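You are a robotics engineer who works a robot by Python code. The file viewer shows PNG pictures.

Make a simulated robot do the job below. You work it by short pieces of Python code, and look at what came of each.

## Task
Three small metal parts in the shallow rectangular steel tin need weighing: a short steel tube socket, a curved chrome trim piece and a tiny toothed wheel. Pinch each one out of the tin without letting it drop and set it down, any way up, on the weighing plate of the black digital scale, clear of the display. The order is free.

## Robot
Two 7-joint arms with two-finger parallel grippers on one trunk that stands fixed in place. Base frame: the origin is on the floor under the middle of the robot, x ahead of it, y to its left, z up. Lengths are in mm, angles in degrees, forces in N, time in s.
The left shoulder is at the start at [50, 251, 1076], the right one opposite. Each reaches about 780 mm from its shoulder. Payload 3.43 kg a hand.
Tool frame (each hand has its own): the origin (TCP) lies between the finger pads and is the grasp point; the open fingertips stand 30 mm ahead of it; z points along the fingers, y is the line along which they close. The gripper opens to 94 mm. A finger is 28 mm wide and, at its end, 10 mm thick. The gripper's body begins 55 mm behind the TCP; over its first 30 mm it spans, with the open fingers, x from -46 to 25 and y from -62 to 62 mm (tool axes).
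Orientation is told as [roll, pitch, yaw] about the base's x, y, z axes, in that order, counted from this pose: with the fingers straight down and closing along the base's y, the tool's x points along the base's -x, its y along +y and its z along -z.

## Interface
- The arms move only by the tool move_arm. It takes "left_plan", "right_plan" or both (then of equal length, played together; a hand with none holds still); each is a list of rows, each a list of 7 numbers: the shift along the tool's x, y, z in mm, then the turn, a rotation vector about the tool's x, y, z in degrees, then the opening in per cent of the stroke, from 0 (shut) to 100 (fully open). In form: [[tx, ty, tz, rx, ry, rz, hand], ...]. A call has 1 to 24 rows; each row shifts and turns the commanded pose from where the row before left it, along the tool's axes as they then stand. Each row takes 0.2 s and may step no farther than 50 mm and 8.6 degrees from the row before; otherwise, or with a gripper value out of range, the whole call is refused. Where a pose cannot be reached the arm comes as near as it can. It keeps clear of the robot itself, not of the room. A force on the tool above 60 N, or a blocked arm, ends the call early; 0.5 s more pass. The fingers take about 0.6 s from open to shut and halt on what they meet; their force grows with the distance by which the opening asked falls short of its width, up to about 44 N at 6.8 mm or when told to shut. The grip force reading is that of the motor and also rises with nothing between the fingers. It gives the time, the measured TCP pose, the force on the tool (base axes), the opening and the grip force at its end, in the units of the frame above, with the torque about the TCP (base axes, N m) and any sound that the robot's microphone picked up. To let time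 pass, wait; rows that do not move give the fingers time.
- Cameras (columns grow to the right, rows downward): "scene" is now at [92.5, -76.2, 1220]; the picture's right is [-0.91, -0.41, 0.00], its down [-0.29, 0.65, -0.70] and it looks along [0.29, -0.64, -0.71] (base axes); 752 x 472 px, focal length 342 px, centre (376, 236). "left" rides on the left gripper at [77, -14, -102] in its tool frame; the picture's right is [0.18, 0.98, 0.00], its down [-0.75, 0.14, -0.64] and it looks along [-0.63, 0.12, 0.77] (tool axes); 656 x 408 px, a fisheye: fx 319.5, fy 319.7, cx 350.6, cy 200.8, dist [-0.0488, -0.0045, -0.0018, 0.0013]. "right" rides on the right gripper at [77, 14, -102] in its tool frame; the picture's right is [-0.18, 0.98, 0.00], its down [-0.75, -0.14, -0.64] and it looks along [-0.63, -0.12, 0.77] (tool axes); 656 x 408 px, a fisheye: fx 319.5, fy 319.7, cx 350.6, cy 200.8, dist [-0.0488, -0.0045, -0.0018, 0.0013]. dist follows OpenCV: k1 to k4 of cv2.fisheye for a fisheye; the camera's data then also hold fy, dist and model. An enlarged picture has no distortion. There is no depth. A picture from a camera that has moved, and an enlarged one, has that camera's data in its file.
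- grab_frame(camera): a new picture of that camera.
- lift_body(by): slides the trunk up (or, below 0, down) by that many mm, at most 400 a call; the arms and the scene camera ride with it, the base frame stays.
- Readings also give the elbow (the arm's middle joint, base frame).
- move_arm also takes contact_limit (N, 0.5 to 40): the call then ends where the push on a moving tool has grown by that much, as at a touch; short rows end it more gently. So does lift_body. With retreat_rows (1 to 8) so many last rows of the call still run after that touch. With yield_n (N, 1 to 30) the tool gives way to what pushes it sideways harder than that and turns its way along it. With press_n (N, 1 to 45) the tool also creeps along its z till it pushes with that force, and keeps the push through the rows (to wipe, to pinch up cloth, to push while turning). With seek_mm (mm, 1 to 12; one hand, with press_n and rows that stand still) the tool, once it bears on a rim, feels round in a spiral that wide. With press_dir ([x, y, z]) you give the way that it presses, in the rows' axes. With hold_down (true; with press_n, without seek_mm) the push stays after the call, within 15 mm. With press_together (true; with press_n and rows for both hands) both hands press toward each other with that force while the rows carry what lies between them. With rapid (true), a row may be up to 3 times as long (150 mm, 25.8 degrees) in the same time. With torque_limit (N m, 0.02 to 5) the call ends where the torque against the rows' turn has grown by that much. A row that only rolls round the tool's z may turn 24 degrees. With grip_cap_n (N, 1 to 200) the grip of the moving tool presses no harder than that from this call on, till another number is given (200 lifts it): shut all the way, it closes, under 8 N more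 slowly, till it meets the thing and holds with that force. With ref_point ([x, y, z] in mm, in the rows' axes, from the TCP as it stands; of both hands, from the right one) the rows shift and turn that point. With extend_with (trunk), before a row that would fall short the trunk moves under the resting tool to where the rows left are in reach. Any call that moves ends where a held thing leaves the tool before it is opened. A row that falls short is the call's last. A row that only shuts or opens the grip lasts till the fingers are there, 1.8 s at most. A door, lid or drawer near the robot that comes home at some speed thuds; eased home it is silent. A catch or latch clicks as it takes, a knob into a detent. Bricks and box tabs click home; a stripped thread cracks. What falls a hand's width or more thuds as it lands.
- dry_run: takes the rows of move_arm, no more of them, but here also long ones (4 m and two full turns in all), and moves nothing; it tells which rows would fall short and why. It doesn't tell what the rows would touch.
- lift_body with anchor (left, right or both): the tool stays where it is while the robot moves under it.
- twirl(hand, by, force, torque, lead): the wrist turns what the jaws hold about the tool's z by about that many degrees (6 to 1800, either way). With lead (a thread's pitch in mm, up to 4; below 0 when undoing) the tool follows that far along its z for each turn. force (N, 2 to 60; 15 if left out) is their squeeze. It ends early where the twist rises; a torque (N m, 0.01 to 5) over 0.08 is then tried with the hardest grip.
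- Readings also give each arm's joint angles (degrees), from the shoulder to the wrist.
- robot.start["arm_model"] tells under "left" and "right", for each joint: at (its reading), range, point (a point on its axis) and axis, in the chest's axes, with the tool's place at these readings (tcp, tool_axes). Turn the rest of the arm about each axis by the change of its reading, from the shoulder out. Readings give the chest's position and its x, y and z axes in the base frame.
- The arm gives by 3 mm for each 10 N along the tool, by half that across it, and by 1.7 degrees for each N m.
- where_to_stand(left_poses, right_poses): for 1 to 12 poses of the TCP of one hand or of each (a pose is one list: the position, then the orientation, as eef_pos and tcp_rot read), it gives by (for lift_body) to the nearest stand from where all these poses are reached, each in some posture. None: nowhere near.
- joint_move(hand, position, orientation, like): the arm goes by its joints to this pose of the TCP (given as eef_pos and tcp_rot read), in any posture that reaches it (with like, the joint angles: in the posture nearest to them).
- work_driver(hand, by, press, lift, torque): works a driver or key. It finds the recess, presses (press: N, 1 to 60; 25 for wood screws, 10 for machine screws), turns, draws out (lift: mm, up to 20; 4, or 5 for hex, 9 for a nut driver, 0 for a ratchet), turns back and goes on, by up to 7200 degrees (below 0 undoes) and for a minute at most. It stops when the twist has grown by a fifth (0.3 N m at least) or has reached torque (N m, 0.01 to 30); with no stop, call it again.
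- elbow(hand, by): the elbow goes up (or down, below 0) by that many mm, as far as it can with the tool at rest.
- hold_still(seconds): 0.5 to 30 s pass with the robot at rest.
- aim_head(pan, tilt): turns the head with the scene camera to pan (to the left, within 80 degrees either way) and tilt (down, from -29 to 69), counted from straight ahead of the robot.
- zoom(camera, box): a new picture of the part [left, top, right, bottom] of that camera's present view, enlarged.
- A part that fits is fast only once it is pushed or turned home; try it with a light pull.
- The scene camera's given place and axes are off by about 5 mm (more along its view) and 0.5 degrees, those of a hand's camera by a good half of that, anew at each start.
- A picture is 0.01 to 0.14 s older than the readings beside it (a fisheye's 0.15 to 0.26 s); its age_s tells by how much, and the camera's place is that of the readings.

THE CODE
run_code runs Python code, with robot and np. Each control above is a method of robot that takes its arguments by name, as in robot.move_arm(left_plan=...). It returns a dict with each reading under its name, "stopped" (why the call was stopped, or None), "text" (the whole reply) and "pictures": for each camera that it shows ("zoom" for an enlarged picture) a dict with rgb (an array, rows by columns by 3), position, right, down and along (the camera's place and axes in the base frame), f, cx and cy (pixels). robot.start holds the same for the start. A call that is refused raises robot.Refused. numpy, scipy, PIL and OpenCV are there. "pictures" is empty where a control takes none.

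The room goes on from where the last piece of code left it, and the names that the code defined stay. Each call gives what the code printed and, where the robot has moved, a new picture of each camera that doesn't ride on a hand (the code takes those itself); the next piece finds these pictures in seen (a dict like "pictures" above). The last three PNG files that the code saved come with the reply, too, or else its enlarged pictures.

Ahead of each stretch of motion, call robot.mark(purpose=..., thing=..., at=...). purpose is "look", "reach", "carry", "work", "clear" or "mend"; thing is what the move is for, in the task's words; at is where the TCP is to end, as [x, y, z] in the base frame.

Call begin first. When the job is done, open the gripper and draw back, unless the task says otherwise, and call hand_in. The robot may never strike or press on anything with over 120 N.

Request:
begin()

```text
The code runs in /workdir/runs/start0.
time_s: 0.0
left_eef_pos: [400.1, -59.3, 1018.9]
left_tcp_rot: [0.0, 0.0, 0.1]
left_contact_force: [0.4, -0.4, 0.0]
left_torque: [-0.01, -0.06, -0.03]
left_width: 94.2
left_grasp_force: 0.1
left_joint angles: [113.0, -2.3, -93.0, 76.3, -66.7, 91.8, -101.6]
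left_elbow: [320.5, 220.6, 1192.5]
right_eef_pos: [300.6, -410.1, 1028.7]
right_tcp_rot: [0.0, 0.0, 0.0]
right_contact_force: [0.5, 0.6, 0.2]
right_torque: [-0.05, 0.03, -0.01]
right_width: 94.1
right_grasp_force: 0.1
right_joint angles: [13.8, 104.9, 7.5, 119.4, -66.4, 100.9, -149.2]
right_elbow: [49.7, -539.1, 1159.0]
trunk travel left (down, up): [-291.0, 140.0]
chest position: [-0.0, 1.0, 1076.2]
chest axes: [[1.0, 0.0, 0.0], [0.0, 1.0, 0.0], [0.0, 0.0, 1.0]]
head pan, tilt: [-65.9, 45.4]
at 0 s; pictures: scene
```

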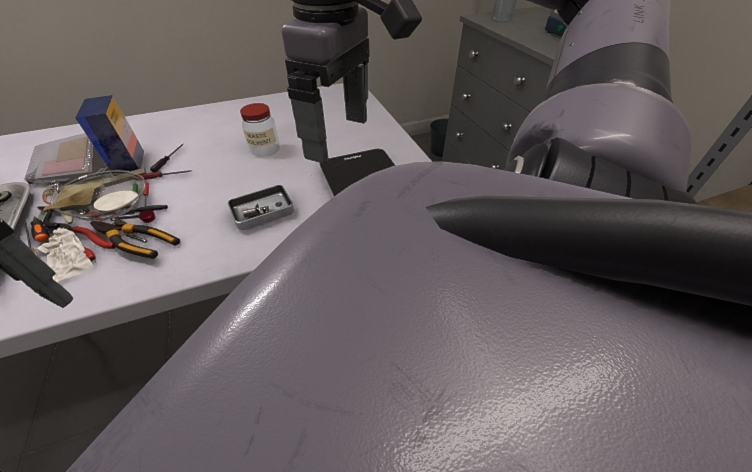

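```python
import json
from PIL import Image
print({k:v for k,v in robot.start.items() if k not in('pictures',)})
def save(p,name): Image.fromarray(p['rgb']).save(name)
def info(p): return {k:(np.round(v,4).tolist() if isinstance(v,(list,np.ndarray)) else v) for k,v in p.items() if k!='rgb'}
r=robot.zoom(camera='scene',box=[210,130,410,256]); z1=r['pictures']['zoom']; save(z1,'z1.png'); print(info(z1),z1['rgb'].shape)
r=robot.grab_frame(camera='right'); R0=r['pictures']['right']; save(R0,'r0.png'); print(info(R0))
r=robot.grab_frame(camera='left'); L0=r['pictures']['left']; save(L0,'l0.png'); print(info(L0))
```

```text
{'stopped': None, 'text': 'time_s: 0.0\nleft_eef_pos: [400.1, -59.3, 1018.9]\nleft_tcp_rot: [0.0, 0.0, 0.1]\nleft_contact_force: [0.4, -0.4, 0.0]\nleft_torque: [-0.01, -0.06, -0.03]\nleft_width: 94.2\nleft_grasp_force: 0.1\nleft_joint angles: [113.0, -2.3, -93.0, 76.3, -66.7, 91.8, -101.6]\nleft_elbow: [320.5, 220.6, 1192.5]\nright_eef_pos: [300.6, -410.1, 1028.7]\nright_tcp_rot: [0.0, 0.0, 0.0]\nright_contact_force: [0.5, 0.6, 0.2]\nright_torque: [-0.05, 0.03, -0.01]\nright_width: 94.1\nright_grasp_force: 0.1\nright_joint angles: [13.8, 104.9, 7.5, 119.4, -66.4, 100.9, -149.2]\nright_elbow: [49.7, -539.1, 1159.0]\ntrunk travel left (down, up): [-291.0, 140.0]\nchest position: [-0.0, 1.0, 1076.2]\nchest axes: [[1.0, 0.0, 0.0], [0.0, 1.0, 0.0], [0.0, 0.0, 1.0]]\nhead pan, tilt: [-65.9, 45.4]', 'time_s': 0.0, 'left_eef_pos': [400.1, -59.3, 1018.9], 'left_tcp_rot': [0.0, 0.0, 0.1], 'left_contact_force': [0.4, -0.4, 0.0], 'left_torque': [-0.01, -0.06, -0.03], 'left_width': 94.2, 'left_grasp_force': 0.1, 'left_joint angles': [113.0, -2.3, -93.0, 76.3, -66.7, 91.8, -101.6], 'left_elbow': [320.5, 220.6, 1192.5], 'right_eef_pos': [300.6, -410.1, 1028.7], 'right_tcp_rot':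 [0.0, 0.0, 0.0], 'right_contact_force': [0.5, 0.6, 0.2], 'right_torque': [-0.05, 0.03, -0.01], 'right_width': 94.1, 'right_grasp_force': 0.1, 'right_joint angles': [13.8, 104.9, 7.5, 119.4, -66.4, 100.9, -149.2], 'right_elbow': [49.7, -539.1, 1159.0], 'trunk travel left (down, up)': [-291.0, 140.0], 'chest position': [-0.0, 1.0, 1076.2], 'chest axes': [[1.0, 0.0, 0.0], [0.0, 1.0, 0.0], [0.0, 0.0, 1.0]], 'head pan, tilt': [-65.9, 45.4], 'arm_model': {'left': {'at': [113.05, -2.31, -92.96, 76.27, -66.69, 91.8, -101.59], 'range': [[-66.0, 170.0], [-23.0, 147.0], [-147.0, 147.0], [2.0, 144.0], [-164.0, 164.0], [-115.0, 115.0], [-172.0, 172.0]], 'point': [[50.0, 186.7, 0.0], [50.0, 251.1, 0.0], [132.1, 247.5, 34.9], [323.3, 219.2, 115.2], [359.8, 132.9, 126.0], [399.4, -58.8, 132.1], [399.4, -58.8, 77.1]], 'axis': [[0.0, -1.0, 0.0], [-0.3915, 0.0, 0.9202], [-0.9194, 0.0403, -0.3912], [0.3929, 0.0515, -0.9181], [-0.2019, 0.9789, -0.0315], [0.9794, 0.202, -0.0005], [0.0005, 0.0001, 1.0]], 'slides': [False, False, False, False, False, False, False], 'tcp': [399.3, -58.8, -57.9], 'tool_axes': [[-1.0, -0.0011, 0.0005], [-0.0011, 1.0, -0.0001], [-0.0005, -0.0001, -1.0]]}, 'right': {'at': [13.81, 104.91, 7.46, 119.36, -66.38, 100.94, -149.22], 'range': [[-66.0, 170.0], [-23.0, 147.0], [-147.0, 147.0], [2.0, 144.0], [-164.0, 164.0], [-115.0, 115.0], [-172.0, 172.0]], 'point': [[50.0, -186.7, 0.0], [50.0, -251.1, 0.0], [44.5, -337.4, 22.3], [50.4, -538.1, 81.5], [136.2, -508.2, 106.9], [301.3, -409.7, 144.1], [301.3, -409.8, 89.1]], 'axis': [[0.0, -1.0, 0.0], [-0.9711, 0.0, -0.2388], [-0.0614, -0.9663, 0.2499], [-0.3548, 0.2551, 0.8995], [0.8432, 0.5029, 0.19], [-0.5121, 0.8589, -0.0003], [0.0003, -0.0001, -1.0]], 'slides': [False, False, False, False, False, False, False], 'tcp': [301.4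, -409.8, -45.9], 'tool_axes': [[-1.0, -0.0004, -0.0003], [-0.0004, 1.0, -0.0001], [0.0003, -0.0001, -1.0]]}}}
{'position': [92.5, -76.2, 1220.0], 'right': [-0.9127, -0.4087, 0.0], 'down': [-0.291, 0.6499, -0.7021], 'along': [0.2869, -0.6408, -0.7121], 'f': 1281.7, 'cx': 623.2, 'cy': 397.1, 'age_s': 0.049} (472, 752, 3)
{'position': [223.7, -394.2, 1131.3], 'right': [0.1835, 0.983, 0.0005], 'down': [0.7528, -0.1409, 0.643], 'along': [0.6322, -0.1175, -0.7658], 'f': 319.5, 'cx': 350.6, 'cy': 200.8, 'fy': 319.7, 'dist': [-0.0488, -0.0045, -0.0018, 0.0013], 'model': 'fisheye', 'age_s': 0.18}
{'position': [320.9, -73.6, 1120.5], 'right': [-0.1856, 0.9826, 0.0012], 'down': [0.7541, 0.1417, 0.6413], 'along': [0.63, 0.12, -0.7672], 'f': 319.5, 'cx': 350.6, 'cy': 200.8, 'fy': 319.7, 'dist': [-0.0488, -0.0045, -0.0018, 0.0013], 'model': 'fisheye', 'age_s': 0.199}
at 0 s; pictures: z1.png, r0.png, l0.png
```

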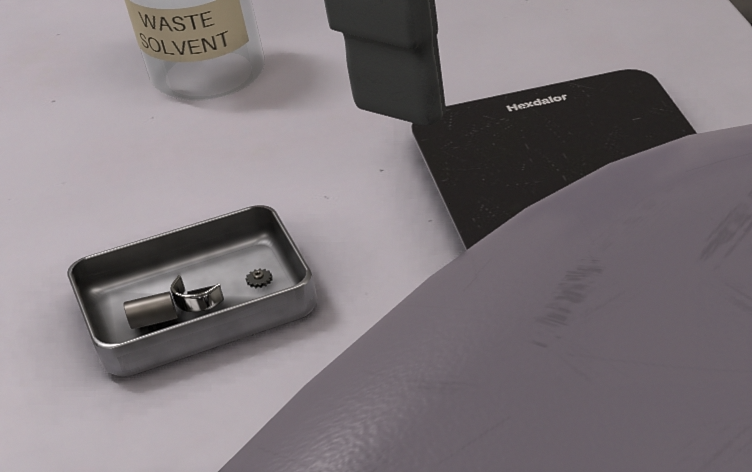

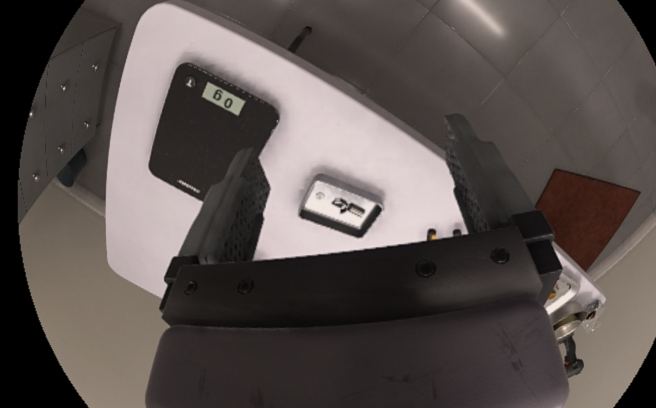

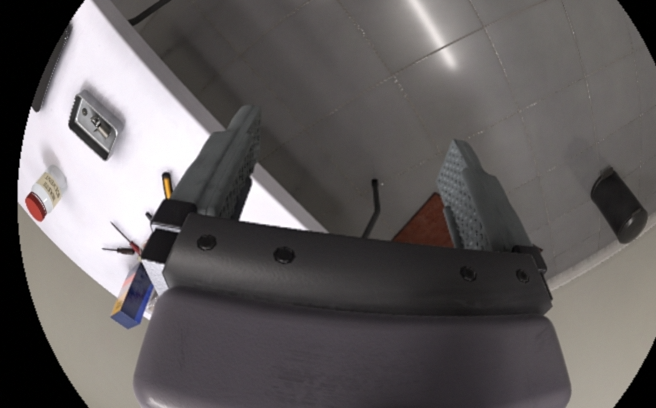

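```python
r=robot.zoom(camera='scene',box=[222,178,302,236]); z2=r['pictures']['zoom']; save(z2,'z2.png'); print(info(z2),z2['rgb'].shape)
r=robot.zoom(camera='right',box=[290,165,395,245]); z3=r['pictures']['zoom']; save(z3,'z3.png'); print(info(z3),z3['rgb'].shape)
r=robot.zoom(camera='left',box=[55,85,135,165]); z4=r['pictures']['zoom']; save(z4,'z4.png'); print(info(z4),z4['rgb'].shape)
```

```text
{'position': [92.5, -76.2, 1220.0], 'right': [-0.9127, -0.4087, 0.0], 'down': [-0.291, 0.6499, -0.7021], 'along': [0.2869, -0.6408, -0.7121], 'f': 2784.5, 'cx': 1303.7, 'cy': 472.0, 'age_s': 0.049} (472, 752, 3)
{'position': [223.7, -394.2, 1131.3], 'right': [0.1835, 0.983, 0.0005], 'down': [0.7528, -0.1409, 0.643], 'along': [0.6322, -0.1175, -0.7658], 'f': 1957.8, 'cx': 379.4, 'cy': 301.2, 'age_s': 0.18} (656, 656, 3)
{'position': [320.9, -73.6, 1120.5], 'right': [-0.1856, 0.9826, 0.0012], 'down': [0.7541, 0.1417, 0.6413], 'along': [0.63, 0.12, -0.7672], 'f': 800.6, 'cx': 1323.3, 'cy': 642.2, 'age_s': 0.199} (656, 656, 3)
at 0 s; pictures: z2.png, z3.png, z4.png
```

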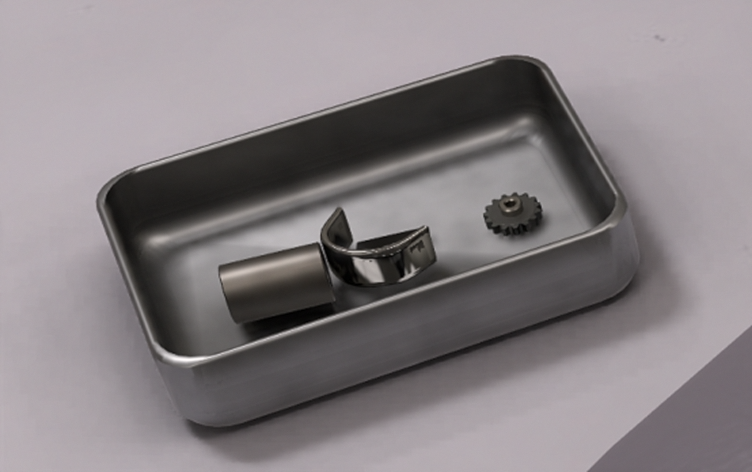

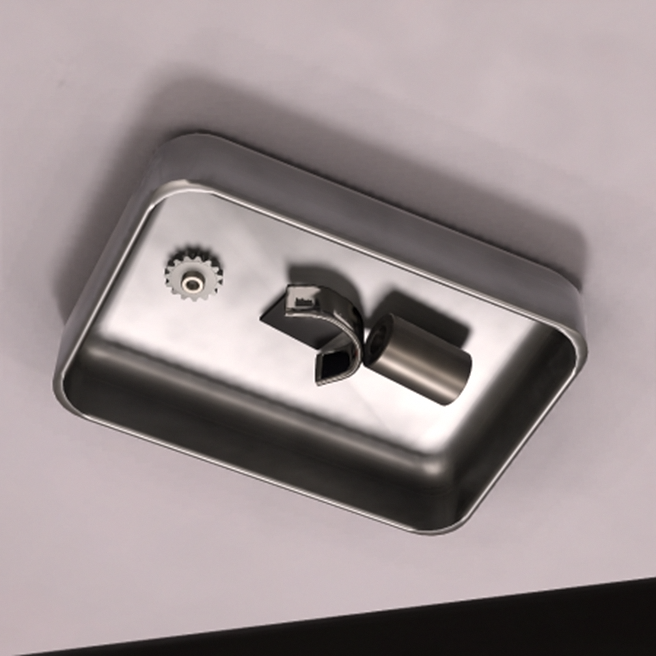

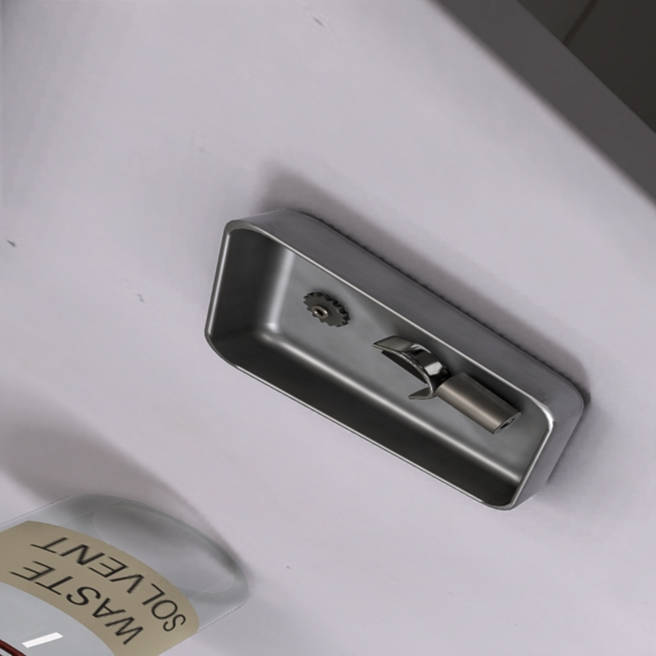

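```python
import cv2
from scipy.spatial.transform import Rotation as Rot
def ray(p,u,v):
    if p.get('model')=='fisheye':
        K=np.array([[p['f'],0,p['cx']],[0,p['fy'],p['cy']],[0,0,1.]])
        x,y=cv2.fisheye.undistortPoints(np.array([[[u,v]]],float),K,np.array(p['dist']))[0,0]
    else: x,y=(u-p['cx'])/p['f'],(v-p['cy'])/p['f']
    d=x*np.array(p['right'])+y*np.array(p['down'])+np.array(p['along'])
    return np.array(p['position'],float),d/np.linalg.norm(d)
def tri(*obs):
    A=np.zeros((3,3));b=np.zeros(3);rs=[ray(*o) for o in obs]
    for o,d in rs:
        M=np.eye(3)-np.outer(d,d);A+=M;b+=M@o
    X=np.linalg.solve(A,b)
    return np.round(X,1),[round(float(np.linalg.norm(np.cross(X-o,d))),1) for o,d in rs]
def onz(p,u,v,z):
    o,d=ray(p,u,v);return np.round(o+d*(z-o[2])/d[2],1)
def proj(p,X):
    X=np.array(X,float)-np.array(p['position']);c=np.array([X@p['right'],X@p['down'],X@p['along']])
    if p.get('model')=='fisheye':
        K=np.array([[p['f'],0,p['cx']],[0,p['fy'],p['cy']],[0,0,1.]])
        return cv2.fisheye.distortPoints(np.array([[c[:2]/c[2]]]),K,np.array(p['dist']))[0,0]
    return np.array([p['cx']+p['f']*c[0]/c[2],p['cy']+p['f']*c[1]/c[2]])
print('hub',tri((z2,511,204),(z3,193,284),(z4,319,313)),tri((z3,193,284),(z4,319,313)),tri((z2,511,204),(z3,193,284)))
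print('trim tipA top',tri((z2,428,227),(z3,286,312),(z4,374,344)))
print('trim tipB top',tri((z2,339,207),(z3,317,386),(z4,409,397)))
r=robot.zoom(camera='right',box=[135,50,295,210]); z5=r['pictures']['zoom']; save(z5,'z5.png'); print(info(z5))
r=robot.zoom(camera='right',box=[325,185,370,225]); z6=r['pictures']['zoom']; save(z6,'z6.png'); print(info(z6))
r=robot.zoom(camera='scene',box=[240,196,288,224]); z7=r['pictures']['zoom']; save(z7,'z7.png'); print(info(z7))
```

```text
hub (array([ 519.1, -500.3,  748.8]), [8.2, 5.5, 4.0]) (array([ 522.4, -497.4,  748.7]), [2.3, 2.3]) (array([ 506.6, -494. ,  763.7]), [5.4, 5.4])
trim tipA top (array([ 527. , -477.7,  755.2]), [8.2, 5.6, 4.4])
trim tipB top (array([ 552. , -474.6,  756. ]), [7.7, 5.6, 4.4])
{'position': [223.7, -394.2, 1131.3], 'right': [0.1835, 0.983, 0.0005], 'down': [0.7528, -0.1409, 0.643], 'along': [0.6322, -0.1175, -0.7658], 'f': 853.1, 'cx': 806.0, 'cy': 594.5, 'age_s': 0.18}
{'position': [223.7, -394.2, 1131.3], 'right': [0.1835, 0.983, 0.0005], 'down': [0.7528, -0.1409, 0.643], 'along': [0.6322, -0.1175, -0.7658], 'f': 2447.2, 'cx': 351.9, 'cy': 295.6, 'age_s': 0.18}
{'position': [92.5, -76.2, 1220.0], 'right': [-0.9127, -0.4087, 0.0], 'down': [-0.291, 0.6499, -0.7021], 'along': [0.2869, -0.6408, -0.7121], 'f': 5360.5, 'cx': 2130.7, 'cy': 643.3, 'age_s': 0.049}
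at 0 s; pictures: z5.png, z6.png, z7.png
```

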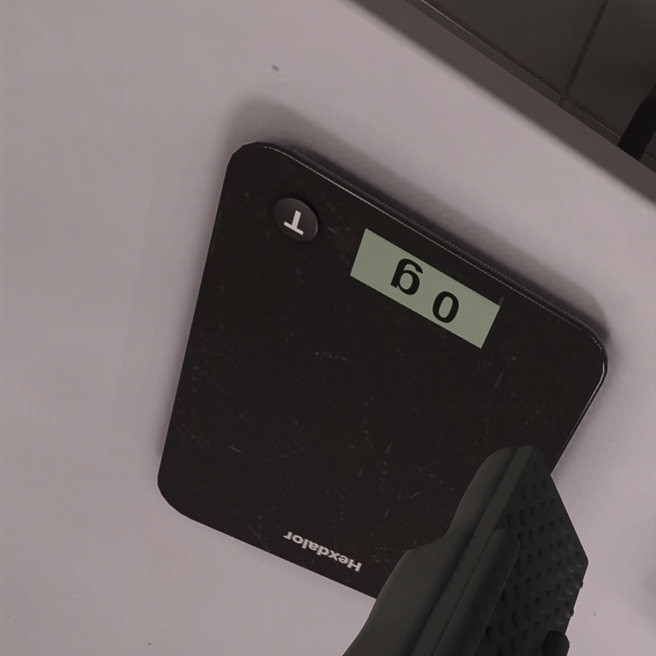

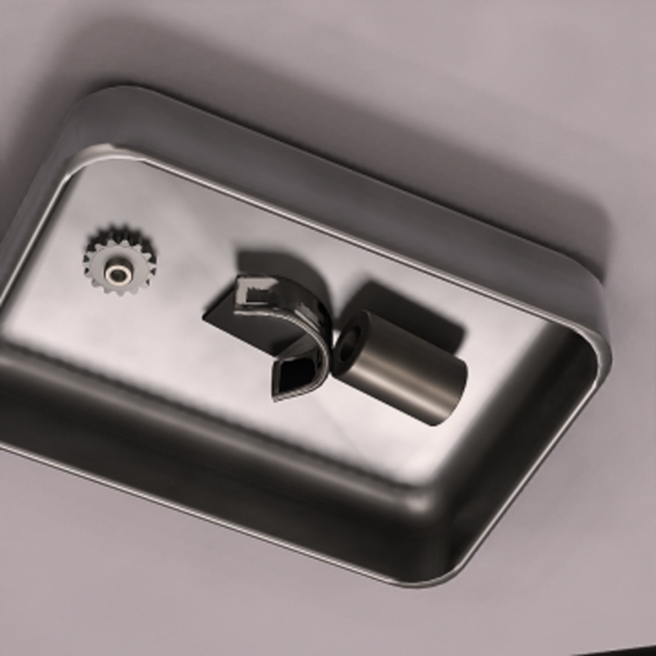

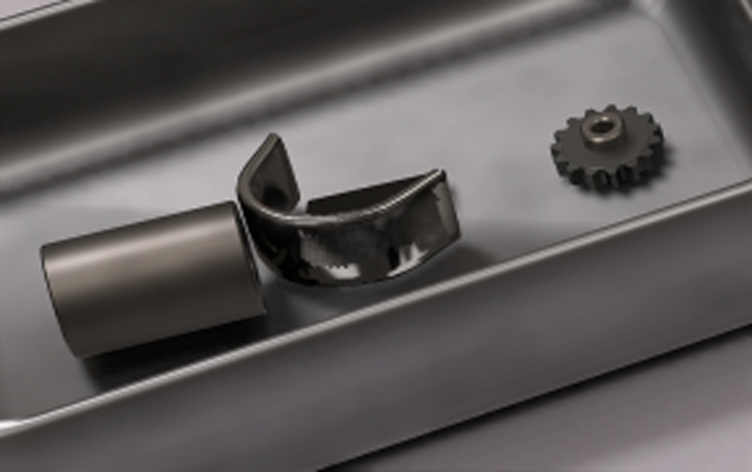

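```python
def top(p,z,x0,x1,y0,y1,s=6,grid=10):
    # picture: right = +x, up = +y
    xs=np.arange(x0,x1,1/s);ys=np.arange(y1,y0,-1/s)
    X,Y=np.meshgrid(xs,ys);P=np.stack([X,Y,np.full_like(X,z)],-1)-np.array(p['position'])
    a=P@np.array(p['right']);b=P@np.array(p['down']);c=P@np.array(p['along'])
    if p.get('model')=='fisheye':
        r=np.hypot(a,b);th=np.arctan2(r,c);k=p['dist'];td=th*(1+k[0]*th**2+k[1]*th**4+k[2]*th**6+k[3]*th**8)
        u=p['cx']+p['f']*td*a/r;v=p['cy']+p['fy']*td*b/r
    else: u=p['cx']+p['f']*a/c;v=p['cy']+p['f']*b/c
    im=cv2.remap(p['rgb'],u.astype('f4'),v.astype('f4'),cv2.INTER_CUBIC).copy()
    ov=im.copy()
    for x in np.arange(np.ceil(x0/grid)*grid,x1,grid):
        cv2.line(ov,(int((x-x0)*s),0),(int((x-x0)*s),im.shape[0]),(0,255,0),1);cv2.putText(im,str(int(x)),(int((x-x0)*s)+2,12),0,.4,(255,255,0),1);cv2.putText(ov,str(int(x)),(int((x-x0)*s)+2,12),0,.4,(255,255,0),1)
    for y in np.arange(np.ceil(y0/grid)*grid,y1,grid):
        cv2.line(ov,(0,int((y1-y)*s)),(im.shape[1],int((y1-y)*s)),(0,255,0),1);cv2.putText(im,str(int(y)),(2,int((y1-y)*s)-2),0,.4,(255,255,0),1);cv2.putText(ov,str(int(y)),(2,int((y1-y)*s)-2),0,.4,(255,255,0),1)
    return cv2.addWeighted(im,.75,ov,.25,0)
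Image.fromarray(top(z3,750,470,620,-540,-400)).save('t1.png')
Image.fromarray(top(R0,755,200,700,-800,-300,s=1.6,grid=50)).save('t2.png')
print('corners', tri((z3,172,186),(z4,236,224)), tri((z3,60,400),(z4,209,345)), tri((z3,440,533),(z4,508,507)),tri((z3,582,345),(z4,550,415)))
print('scale H', tri((z5,360,566),(z1,508,108)),tri((z5,285,536),(z1,567,96)))
```

```text
corners (array([ 480.3, -490.6,  764.9]), [2.1, 2.1]) (array([ 538.5, -534.6,  766.1]), [3.1, 3.1]) (array([ 609.7, -448.9,  760.1]), [3.7, 3.7]) (array([ 547.9, -402.9,  762.8]), [2.6, 2.6])
scale H (array([ 442.9, -670.9,  782.8]), [6.1, 6.1]) (array([ 418.3, -700.4,  780.7]), [7.4, 7.4])
at 0 s; pictures: t1.png, t2.png
```

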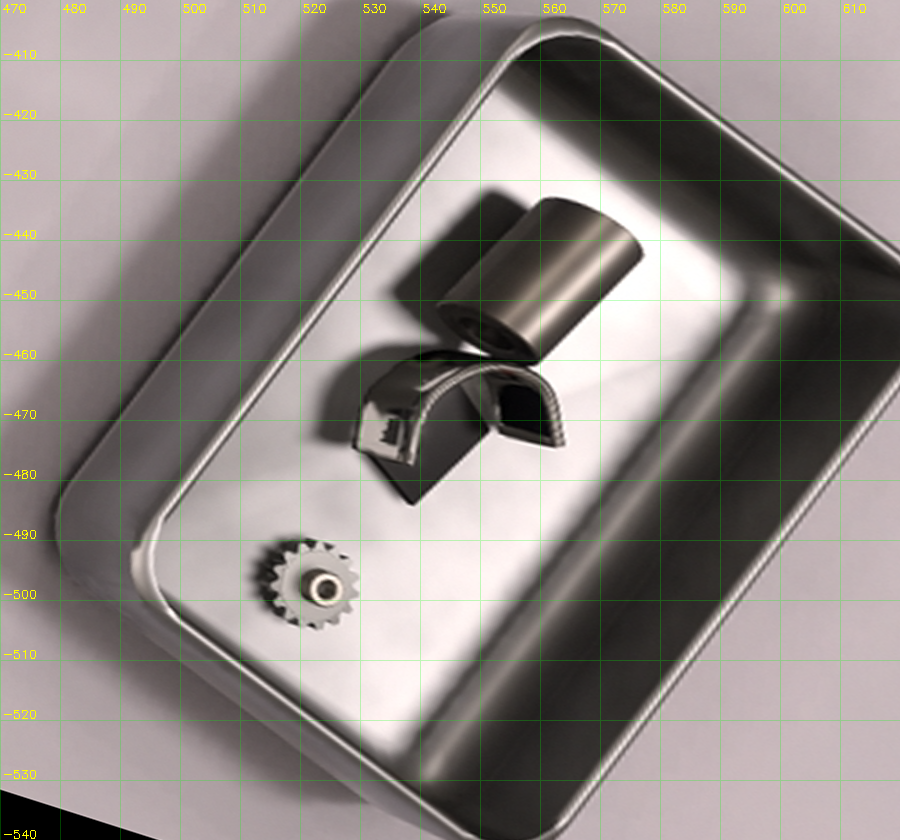

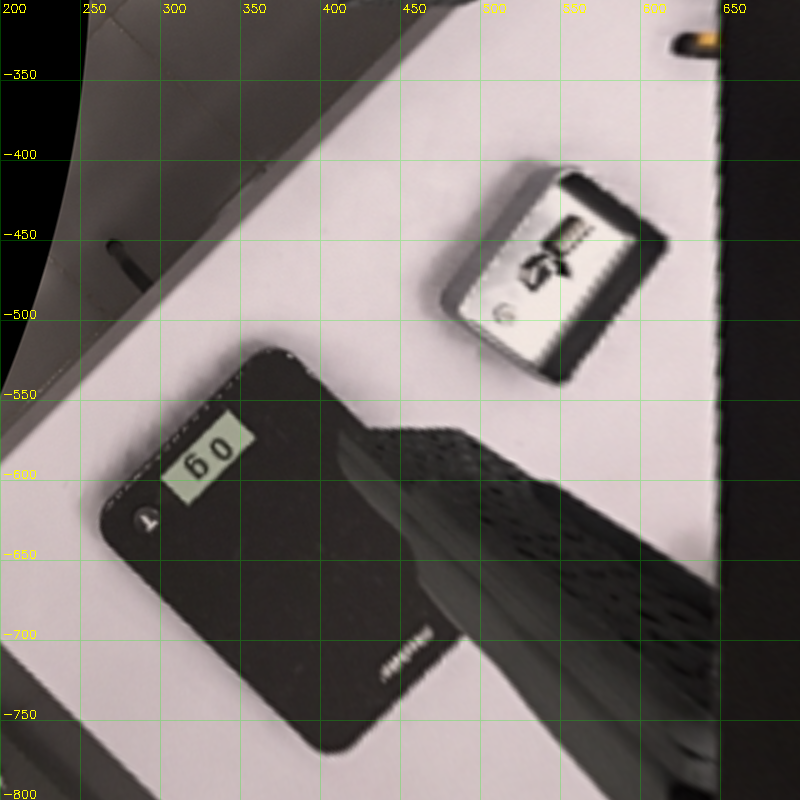

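```python
R00=np.diag([-1.,1,-1])
def RM(rpy): return Rot.from_euler('xyz',rpy,degrees=True).as_matrix()@R00
st=dict(robot.start)
def upd(r):
    global st
    st={**st,**{k:v for k,v in r.items() if k!='pictures'}}
    print({k:r[k] for k in r if k.startswith('right_') or k in('stopped','time_s','chest position') or 'sound' in k})
    return r
def cur(): return np.array(st['right_eef_pos'],float),RM(st['right_tcp_rot'])
def rows_from(poses,p0=None,R0_=None):
    p,R=cur() if p0 is None else (np.array(p0,float),R0_)
    rows=[]
    for q,S,w in poses:
        rows.append([*(R.T@(np.array(q)-p)),*Rot.from_matrix(R.T@S).as_rotvec(degrees=True),float(np.clip(w/94*100,0,100))]);p,R=np.array(q,float),S
    return [[float(x) for x in r] for r in rows]
for yaw in(-133,47):
    rows=rows_from([([430,-430,940],RM([0,0,yaw/2]),60),([560,-445,840],RM([0,0,yaw]),36),([560,-445,774],RM([0,0,yaw]),36),([560,-445,840],RM([0,0,yaw]),36),([400,-650,840],RM([0,0,yaw]),36),([400,-650,790],RM([0,0,yaw]),36)])
    print(yaw,robot.dry_run(right_plan=rows)['text'])
```

```text
-133 right hand would fall short: row 2, 3, 4 (row 2: joint 1, 2 at its end (1 is at the shoulder); short by 14.0 mm and 5.0 degrees; another posture of the arm reaches the last pose; with extend_with the robot looks for a place from which the rows are in reach)
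47 right hand would fall short: row 1, 2, 3, 4, 5, 6 (row 1: joint 1, 7 at its end (1 is at the shoulder); short by 31.0 mm and 5.0 degrees; another posture of the arm reaches the last pose; with extend_with the robot looks for a place from which the rows are in reach)
at 0 s; pictures: scene
```

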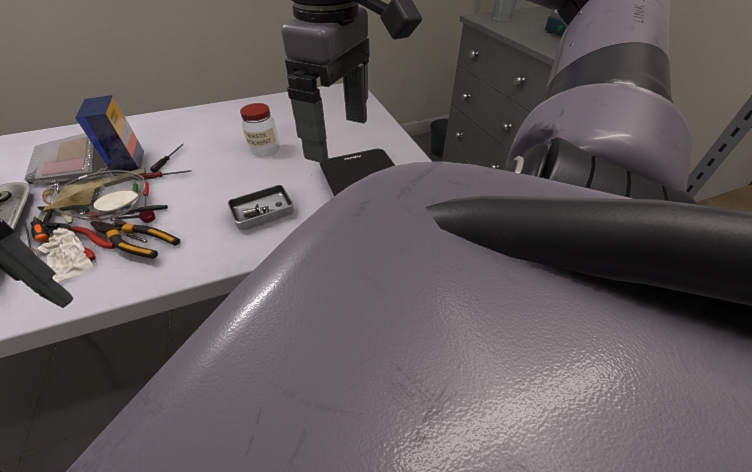

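```python
from scipy.optimize import least_squares
M=robot.start['arm_model']['right']
def fk(q,chest=(0,1,1076.2)):
    R=np.eye(3);t=np.zeros(3);pts=[]
    for i in range(7):
        p=np.array(M['point'][i]);a=np.array(M['axis'][i]);a=a/np.linalg.norm(a)
        pts.append(R@p+t+chest)
        Ri=Rot.from_rotvec(a*np.radians(q[i]-M['at'][i])).as_matrix()
        t=R@(p-Ri@p)+t;R=R@Ri
    return R@np.array(M['tcp'])+t+chest,R@np.array(M['tool_axes']).T,pts
lo,hi=np.array(M['range']).T
def ik(p,R,q0,chest=(0,1,1076.2),w=0.02):
    def f(q):
        a,B,_=fk(q,chest);return np.r_[a-p,5*Rot.from_matrix(B.T@R).as_rotvec(degrees=True),w*(q-q0)]
    s=least_squares(f,np.clip(q0,lo+1,hi-1),bounds=(lo,hi));return s.x,np.linalg.norm(s.fun[:6])
q0=np.array(M['at'])
for dz in(0,-80,-150):
    q=q0;print('dz',dz)
    for P,yaw in[([430,-430,940],-66),([560,-445,840],-133),([560,-445,774],-133),([522,-497,772],-130),([547,-473,772],-85),([400,-650,840],-133),([400,-650,790],-133)]:
        q,e=ik(np.array(P),RM([0,0,yaw]),q,(0,1,1076.2+dz));print(P,np.round(q),round(e,1),np.round(fk(q,(0,1,1076.2+dz))[2][3]))
print(robot.where_to_stand(right_poses=[[560,-445,840,0,0,-133],[560,-445,772,0,0,-133],[522,-497,772,0,0,-130],[547,-473,772,0,0,-85],[400,-650,840,0,0,-133],[400,-650,790,0,0,-133]])['text'])
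```

```text
dz 0
[430, -430, 940] [-31. 128.  16.  95. -58.  69. -99.] 0.0 [ 163. -483. 1225.]
[560, -445, 840] [-66. 147.  18.  57. -34.  59. -52.] 13.1 [ 289. -407. 1162.]
[560, -445, 774] [-66. 147.  11.  67. -31.  46. -52.] 43.4 [ 288. -409. 1161.]
[522, -497, 772] [-66. 147.   0.  65. -18.  45. -68.] 27.1 [ 286. -412. 1159.]
[547, -473, 772] [ -66.  147.    6.   65.  -25.   45. -106.] 39.0 [ 287. -411. 1160.]
[400, -650, 840] [-54. 129. -13.  57. -18.  57. -87.] 0.0 [ 211. -483. 1170.]
[400, -650, 790] [-64. 128.  -8.  54. -16.  53. -88.] 0.0 [ 222. -486. 1137.]
dz -80
[430, -430, 940] [ -23.  131.   17.   90.  -52.   79. -103.] 0.0 [ 147. -471. 1172.]
[560, -445, 840] [-62. 147.  23.  50. -38.  73. -53.] 0.0 [ 283. -406. 1100.]
[560, -445, 774] [-66. 147.  19.  55. -35.  62. -53.] 8.0 [ 289. -407. 1082.]
[522, -497, 772] [-64. 140.  17.  57. -37.  62. -60.] 0.0 [ 266. -437. 1081.]
[547, -473, 772] [ -66.  147.   13.   53.  -28.   62. -107.] 2.9 [ 288. -409. 1081.]
[400, -650, 840] [-41. 131. -15.  58. -25.  67. -84.] 0.0 [ 188. -480. 1127.]
[400, -650, 790] [-48. 129. -12.  58. -24.  61. -84.] 0.0 [ 198. -486. 1104.]
dz -150
[430, -430, 940] [ -20.  136.   18.   82.  -47.   88. -106.] 0.0 [ 142. -453. 1124.]
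[560, -445, 840] [-58. 147.  29.  45. -42.  84. -52.] 0.0 [ 275. -404. 1048.]
[560, -445, 774] [-63. 145.  28.  50. -43.  75. -51.] 0.0 [ 280. -412. 1026.]
[522, -497, 772] [-57. 137.  25.  57. -47.  73. -57.] 0.0 [ 246. -449. 1032.]
[547, -473, 772] [ -63.  140.   33.   51.  -49.   76. -100.] 0.0 [ 266. -434. 1018.]
[400, -650, 840] [-34. 119.  14.  53. -57.  87. -73.] 0.0 [ 148. -509. 1036.]
[400, -650, 790] [-38. 116.  13.  57. -58.  80. -71.] 0.0 [ 147. -516. 1020.]
by: -100.0
at 0 s; pictures: scene
```

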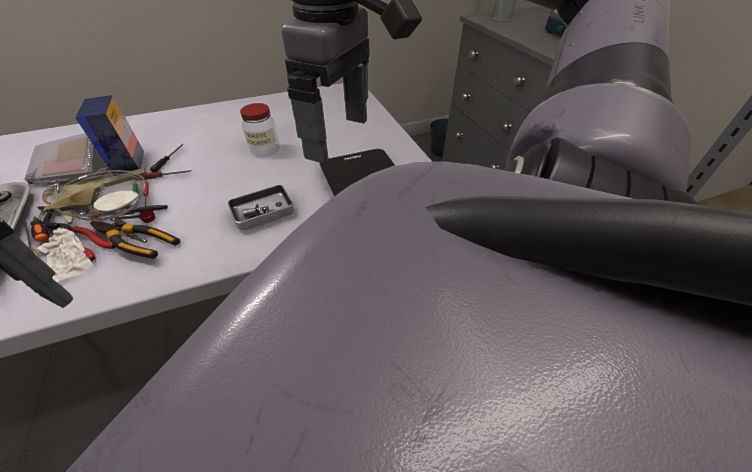

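```python
rng=np.random.default_rng(0)
for dz in(0,-100,-170):
  for yaw in(-133,47):
    out=[]
    for i in range(40):
        q,e=ik(np.array([560,-445,800]),RM([0,0,yaw]),rng.uniform(lo,hi),(0,1,1076.2+dz))
        if e<.5: out.append((np.min(np.r_[q-lo,hi-q]),q))
    out.sort(key=lambda a:np.abs(a[1]-q0).sum())
    print('dz',dz,'yaw',yaw)
    for m,q in [o for o in out if o[0]>8][:7]: print('  ',round(m),np.round(q),np.round(fk(q,(0,1,1076.2+dz))[2][3]))
```

```text
dz 0 yaw -133
   14 [  57.   31.  -21.   47. -145.  101.  -54.] [ 278. -397.  952.]
   34 [ 80.  44. -89.  47. -92.  81. -44.] [ 275. -442. 1036.]
   37 [ 84.  44. -99.  47. -84.  78. -44.] [ 278. -441. 1050.]
   17 [ 65.   3.  51.  47. 136.  98. -85.] [ 324. -281.  962.]
   17 [ 65.   3.  52.  47. 135.  98. -85.] [ 325. -280.  964.]
   22 [ 73.  -1.  72.  47. 114.  91. -90.] [ 337. -262.  995.]
   15 [ 97.   4. 132.  47.  54.  66. -87.] [ 346. -284. 1098.]
dz 0 yaw 47
   11 [  58.   11.   28.   47.  -18. -104.  -75.] [ 307. -315.  939.]
   10 [  56.   20.    6.   47.    7. -105.  -65.] [ 291. -355.  935.]
   10 [  55.   22.    1.   47.   12. -105.  -63.] [ 288. -363.  937.]
   17 [  60.   35.  -33.   47. -134.   98.  129.] [ 274. -412.  965.]
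   12 [  56.   26.   -9.   47.   22. -103.  -59.] [ 283. -379.  942.]
   24 [  66.   41.  -55.   47. -116.   91.  134.] [ 272. -431.  992.]
   29 [  72.   43.  -71.   47. -104.   86.  136.] [ 272. -439. 1012.]
dz -100 yaw -133
   17 [  83.   45.  -70.   51. -104.   98.  -43.] [ 274. -446.  954.]
   22 [ 89.  46. -85.  51. -93.  93. -42.] [ 272. -450.  976.]
   28 [  98.   45. -104.   51.  -80.   87.  -42.] [ 272. -448. 1002.]
   29 [  99.   45. -106.   51.  -79.   86.  -43.] [ 272. -448. 1005.]
   29 [  99.   45. -108.   51.  -78.   86.  -43.] [ 272. -447. 1007.]
   16 [ 84.  -3.  73.  51. 106.  99. -93.] [ 347. -254.  950.]
   17 [ 84.  -3.  74.  51. 104.  98. -93.] [ 347. -253.  953.]
dz -100 yaw 47
   10 [  74.   41.  -47.   51. -120.  105.  134.] [ 279. -433.  923.]
   25 [ 94.  46. -95.  51. -87.  90. 138.] [ 271. -450.  989.]
   19 [  97.   -4.  102.   51. -103.  -86.  -93.] [ 347. -251. 1008.]
   10 [ 111.   40. -137.   51.  -56.   76.  133.] [ 277. -430. 1047.]
   18 [ 86.  -4.  78.  51. 100.  97.  87.] [ 348. -251.  961.]
   19 [ 85.  45. -76.  51.  81. -96. -42.] [ 272. -448.  963.]
   20 [ 98.  -3. 104.  51.  75.  85.  87.] [ 346. -252. 1012.]
dz -170 yaw -133
   10 [  91.   43.  -71.   47. -103.  105.  -44.] [ 281. -439.  918.]
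   19 [ 104.   44. -101.   47.  -82.   96.  -44.] [ 273. -441.  957.]
   21 [ 106.   43. -107.   47.  -77.   94.  -44.] [ 272. -440.  966.]
   16 [ 97.  -3.  85.  47.  88.  99. -92.] [ 346. -257.  946.]
   24 [113.   1. 123.  47.  50.  83. -86.] [ 328. -274. 1011.]
   22 [113.   2. 125.  47.  49.  83. -86.] [ 327. -276. 1013.]
   8 [  90.   -1.   67.   47.  -74. -107.   89.] [ 348. -265.  913.]
dz -170 yaw 47
   8 [  89.   42.  -66.   47. -107.  107.  135.] [ 282. -437.  912.]
   12 [ 95.  44. -79.  47. -97. 103. 136.] [ 278. -441.  929.]
   13 [ 95.  44. -81.  47. -96. 102. 136.] [ 277. -442.  931.]
   20 [ 114.   40. -127.   47.  -63.   88.  134.] [ 272. -431.  991.]
   10 [ 91.  -1.  70.  47. 103. 105.  88.] [ 348. -263.  919.]
   13 [ 94.  -2.  78.  47.  95. 102.  88.] [ 347. -259.  932.]
   20 [101.  -3.  95.  47.  78.  94.  88.] [ 343. -257.  964.]
at 0 s; pictures: none, as the robot has not moved
```

```python
qh,e=ik(np.array([560,-445,850]),RM([0,0,-133]),np.array([84,44,-92,47,-90,80,-44.]));print(np.round(qh),e)
for s in np.linspace(0,1,11):
    p,R,pts=fk(q0+(qh-q0)*s);print(np.round(p),np.round(R[:,2],2),np.round(pts[3]))
q=qh
for P,yaw in[([560,-445,774],-133),([522,-497,772],-130),([547,-473,772],-85),([400,-650,840],-133),([400,-650,790],-133),([420,-630,790],-133),([380,-670,790],-133),([400,-650,790],-85)]:
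    q,e=ik(np.array(P),RM([0,0,yaw]),q);print(P,np.round(q),round(e,1),np.round(fk(q)[2][3]))
```

```text
[ 87.  46. -92.  50. -89.  85. -42.] 0.0011675053647715566
[ 301. -409. 1030.] [ 0. -0. -1.] [  50. -537. 1158.]
[ 323. -432. 1012.] [ 0.03  0.13 -0.99] [  52. -544. 1126.]
[ 345. -449.  986.] [ 0.05  0.23 -0.97] [  62. -548. 1096.]
[ 370. -459.  956.] [ 0.06  0.31 -0.95] [  78. -547. 1069.]
[ 395. -461.  924.] [ 0.06  0.36 -0.93] [ 101. -543. 1047.]
[ 422. -457.  892.] [ 0.04  0.39 -0.92] [ 128. -535. 1031.]
[ 449. -448.  865.] [ 0.02  0.38 -0.92] [ 158. -523. 1022.]
[ 476. -439.  845.] [-0.01  0.34 -0.94] [ 189. -508. 1021.]
[ 503. -434.  833.] [-0.02  0.26 -0.96] [ 220. -491. 1028.]
[ 531. -436.  834.] [-0.02  0.15 -0.99] [ 248. -471. 1042.]
[ 560. -445.  850.] [-0.  0. -1.] [ 272. -449. 1063.]
[560, -445, 774] [ 79.  42. -92.  44. -89.  77. -45.] 0.0 [ 279. -435. 1029.]
[522, -497, 772] [ 78.  52. -92.  52. -88.  76. -51.] 0.0 [ 243. -473. 1033.]
[547, -473, 772] [ 78.  46. -92.  45. -88.  76. -96.] 0.0 [ 267. -449. 1029.]
[400, -650, 840] [ 82.  77. -90.  57. -88.  83. -67.] 0.0 [ 137. -535. 1064.]
[400, -650, 790] [ 76.  74. -92.  54. -84.  75. -68.] 0.0 [ 147. -531. 1051.]
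[420, -630, 790] [ 76.  72. -92.  55. -85.  76. -65.] 0.0 [ 160. -526. 1049.]
[380, -670, 790] [ 75.  77. -92.  53. -83.  75. -72.] 0.0 [ 135. -535. 1052.]
[400, -650, 790] [  75.   74.  -91.   54.  -84.   75. -116.] 0.0 [ 146. -531. 1051.]
at 0 s; pictures: none, as the robot has not moved
```

```python
robot.mark(purpose='reach',thing='short steel tube socket',at=[560,-445,774])
r=upd(robot.joint_move(hand='right',position=[560,-445,850],orientation=[0,0,-133],like=[float(x) for x in qh]))
R1=robot.grab_frame(camera='right')['pictures']['right'];save(R1,'r1.png');print(info(R1))
def zoomat(X,half,name,cam='right',base=None):
    b=base or robot.grab_frame(camera=cam)['pictures'][cam]
    u,v=proj(b,X);H,W=b['rgb'].shape[:2]
    z=robot.zoom(camera=cam,box=[int(max(0,u-half)),int(max(0,v-half)),int(min(W,u+half)),int(min(H,v+half))])['pictures']['zoom'];save(z,name);return z
a1=zoomat([545,-468,750],100,'a1.png');a2=zoomat([545,-468,748],60,'a2.png')
```

```text
{'stopped': None, 'time_s': 3.3, 'right_eef_pos': [559.8, -445.8, 850.2], 'right_tcp_rot': [0.0, 0.0, -133.1], 'right_contact_force': [-0.8, -0.8, 0.3], 'right_torque': [0.0, 0.03, -0.01], 'right_width': 94.1, 'right_grasp_force': 0.1, 'right_joint angles': [86.3, 45.5, -90.8, 50.4, -89.9, 85.8, -41.9], 'right_elbow': [269.4, -451.4, 1061.7], 'chest position': [-0.0, 1.0, 1076.2]}
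{'position': [623.6, -398.2, 949.8], 'right': [0.5907, -0.8069, 0.0012], 'down': [-0.6186, -0.4519, 0.6427], 'along': [-0.5181, -0.3803, -0.7661], 'f': 319.5, 'cx': 350.6, 'cy': 200.8, 'fy': 319.7, 'dist': [-0.0488, -0.0045, -0.0018, 0.0013], 'model': 'fisheye', 'age_s': 0.179}
at 3 s; pictures: scene, r1.png, a1.png, a2.png
```

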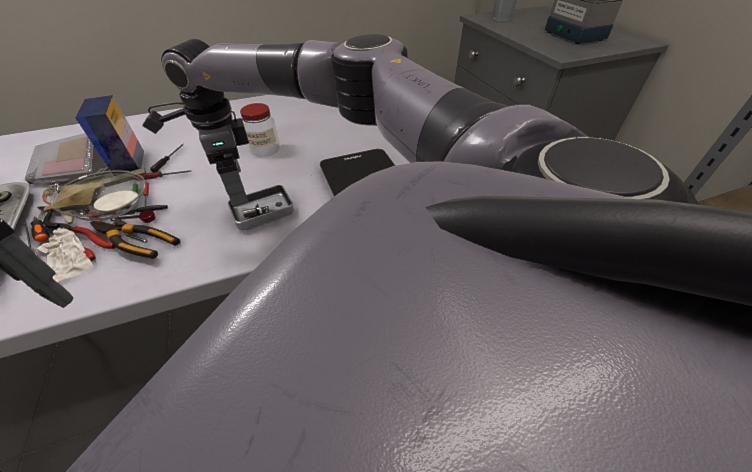

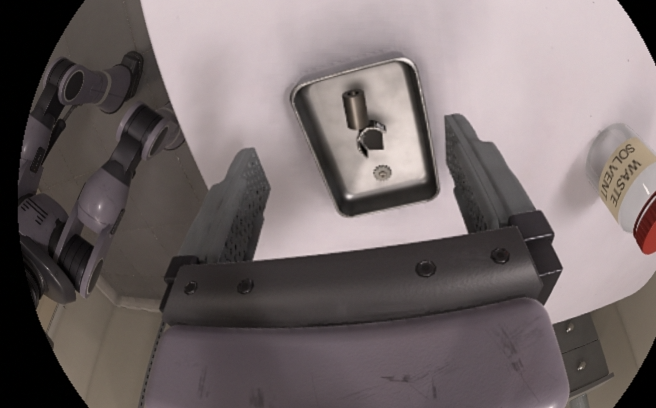

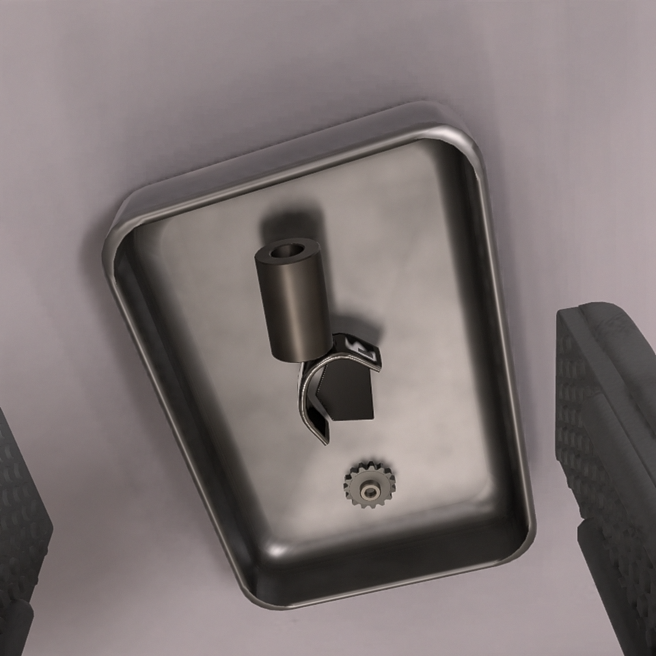

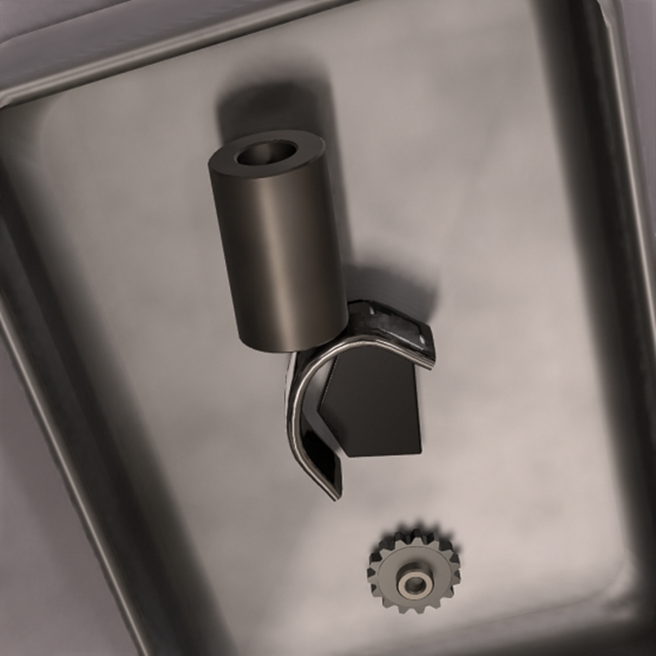

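```python
print('hub',tri((a2,414,583),(z6,118,274)),tri((a2,414,583),(z6,118,274),(z4,319,313)))
print('tipA top',tri((a2,337,498),(z6,235,308)))
print('tipB top',tri((a2,434,365),(z6,274,400)))
print('tab',tri((a2,422,454),(z6,203,319)))
r=robot.zoom(camera='left',box=[55,85,135,165]); z4b=r['pictures']['zoom']; save(z4b,'z4.png')
Image.fromarray(top(a1,750,490,600,-520,-410,s=8)).save('t1.png')
r=robot.zoom(camera='right',box=[220,90,500,270]); a3=r['pictures']['zoom']; save(a3,'a3.png')
```

```text
hub (array([ 524.3, -499.7,  751.1]), [1.9, 1.9]) (array([ 523.3, -499.9,  748. ]), [3.1, 2.5, 3.2])
tipA top (array([ 532.3, -477.6,  757.4]), [2.4, 2.4])
tipB top (array([ 556.9, -474.6,  758.9]), [2.3, 2.3])
tab (array([ 541.3, -486.6,  748.6]), [2.4, 2.4])
at 3 s; pictures: z4.png, t1.png, a3.png
```

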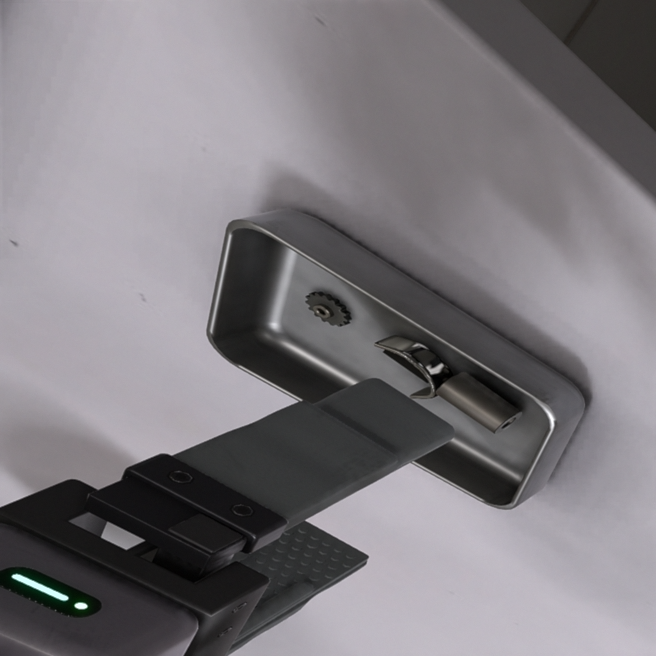

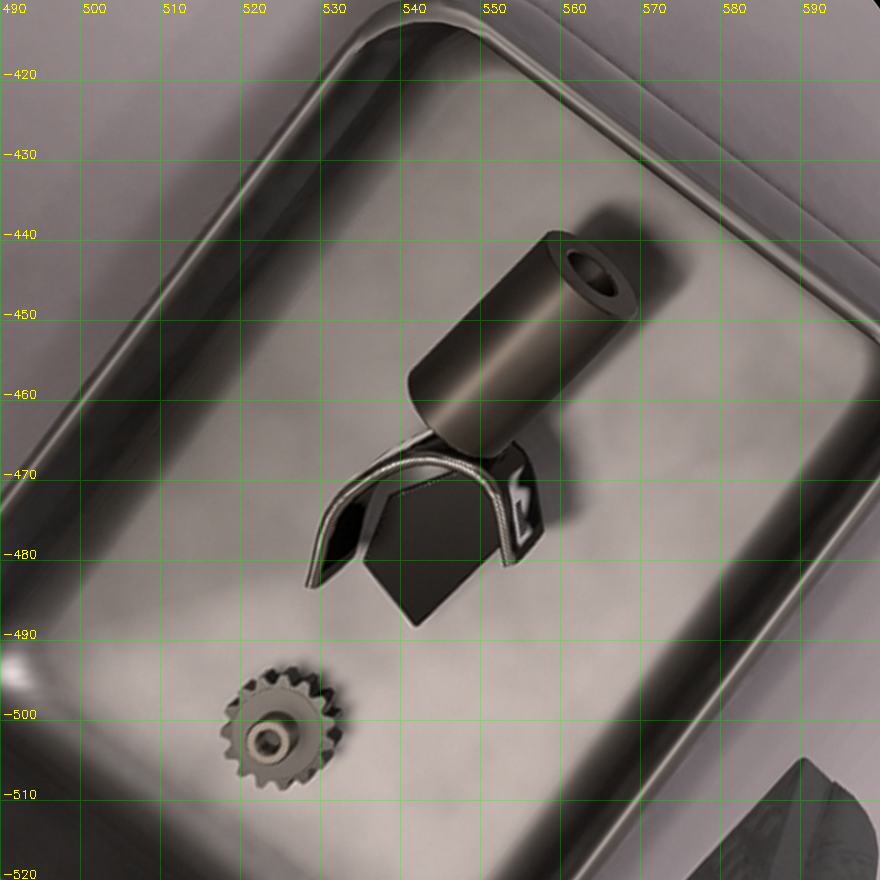

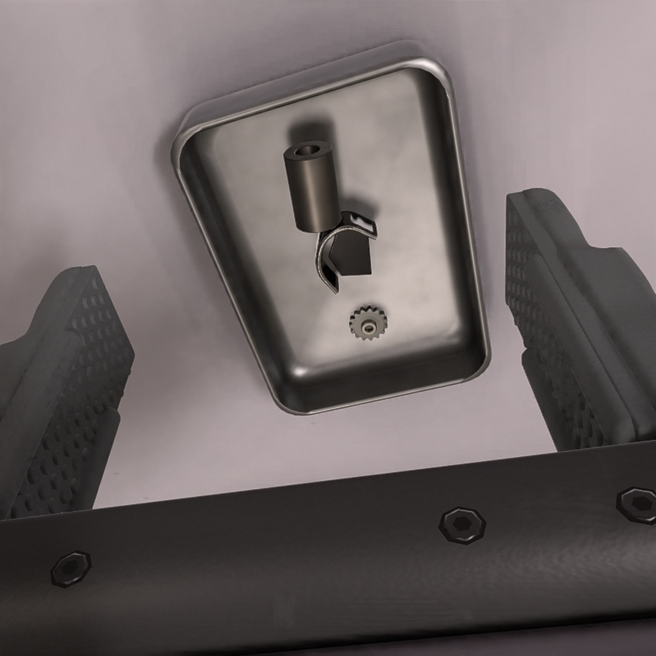

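```python
p,R=cur();P1=(p.copy(),R.copy())
for uv,X in[((95,265),(14,-47,30)),((134,354),(-14,-47,30)),((507,194),(14,47,30)),((505,303),(-14,47,30))]:
    print(uv,proj(a3,p+R@np.array(X)).round(1),(R.T@(onz(a3,*uv,p[2]-30)-p)).round(1))
f1=zoomat(p+R@np.array([0,-47,25]),40,'f1.png');f2=zoomat(p+R@np.array([0,47,25]),40,'f2.png')
```

```text
(95, 265) [ 87.4 263.6] [ 13.3 -45.5  30. ]
(134, 354) [131.  359.7] [-12.4 -45.6  30. ]
(507, 194) [514.2 189.4] [13.3 45.5 30. ]
(505, 303) [511.9 301.1] [-14.2  45.4  30. ]
at 3 s; pictures: f1.png, f2.png
```

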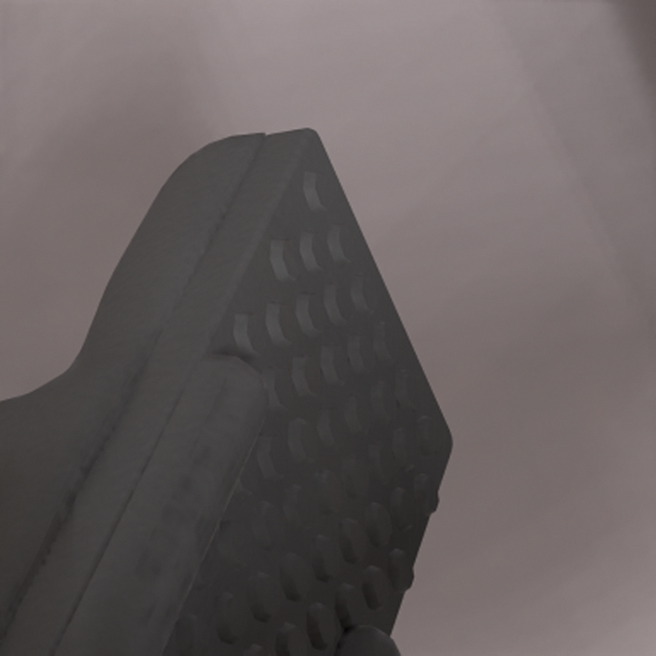

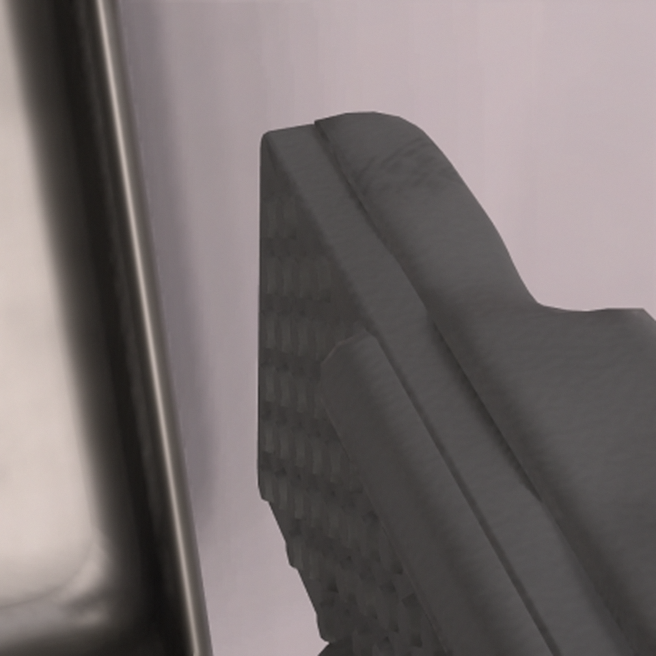

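```python
from scipy.spatial.transform import Slerp
def line(P,rpy,w,n,w0=None):
    p,R=cur();S=RM(rpy);sl=Slerp([0,1],Rot.from_matrix([R,S]));out=[]
    for i in range(1,n+1):
        t=i/n;s=.5*t+.5*t*t*(3-2*t)
        out.append((p+(np.array(P)-p)*s,sl(min(s,1)).as_matrix(),w if w0 is None else w0+(w-w0)*min(1,t*1.5)))
    return rows_from(out)
r=upd(robot.move_arm(right_plan=line([559,-449.5,800],[0,0,-134.7],28,5)))
P2=cur()
b1=zoomat([550,-460,750],110,'b1.png');b2=zoomat([545,-468,748],75,'b2.png')
r=robot.zoom(camera='left',box=[55,85,135,165]); z4c=r['pictures']['zoom']; save(z4c,'z4.png')
```

```text
{'stopped': None, 'time_s': 4.8, 'right_eef_pos': [559.3, -449.8, 800.7], 'right_tcp_rot': [0.0, -0.2, -134.7], 'right_contact_force': [0.0, -0.1, 0.1], 'right_torque': [0.03, 0.01, -0.02], 'right_width': 27.9, 'right_grasp_force': 0.1, 'right_joint angles': [80.8, 43.9, -90.9, 46.7, -89.9, 80.3, -42.4], 'right_elbow': [276.2, -443.8, 1039.5], 'chest position': [-0.0, 1.0, 1076.2]}
at 5 s; pictures: scene, b1.png, b2.png, z4.png
```

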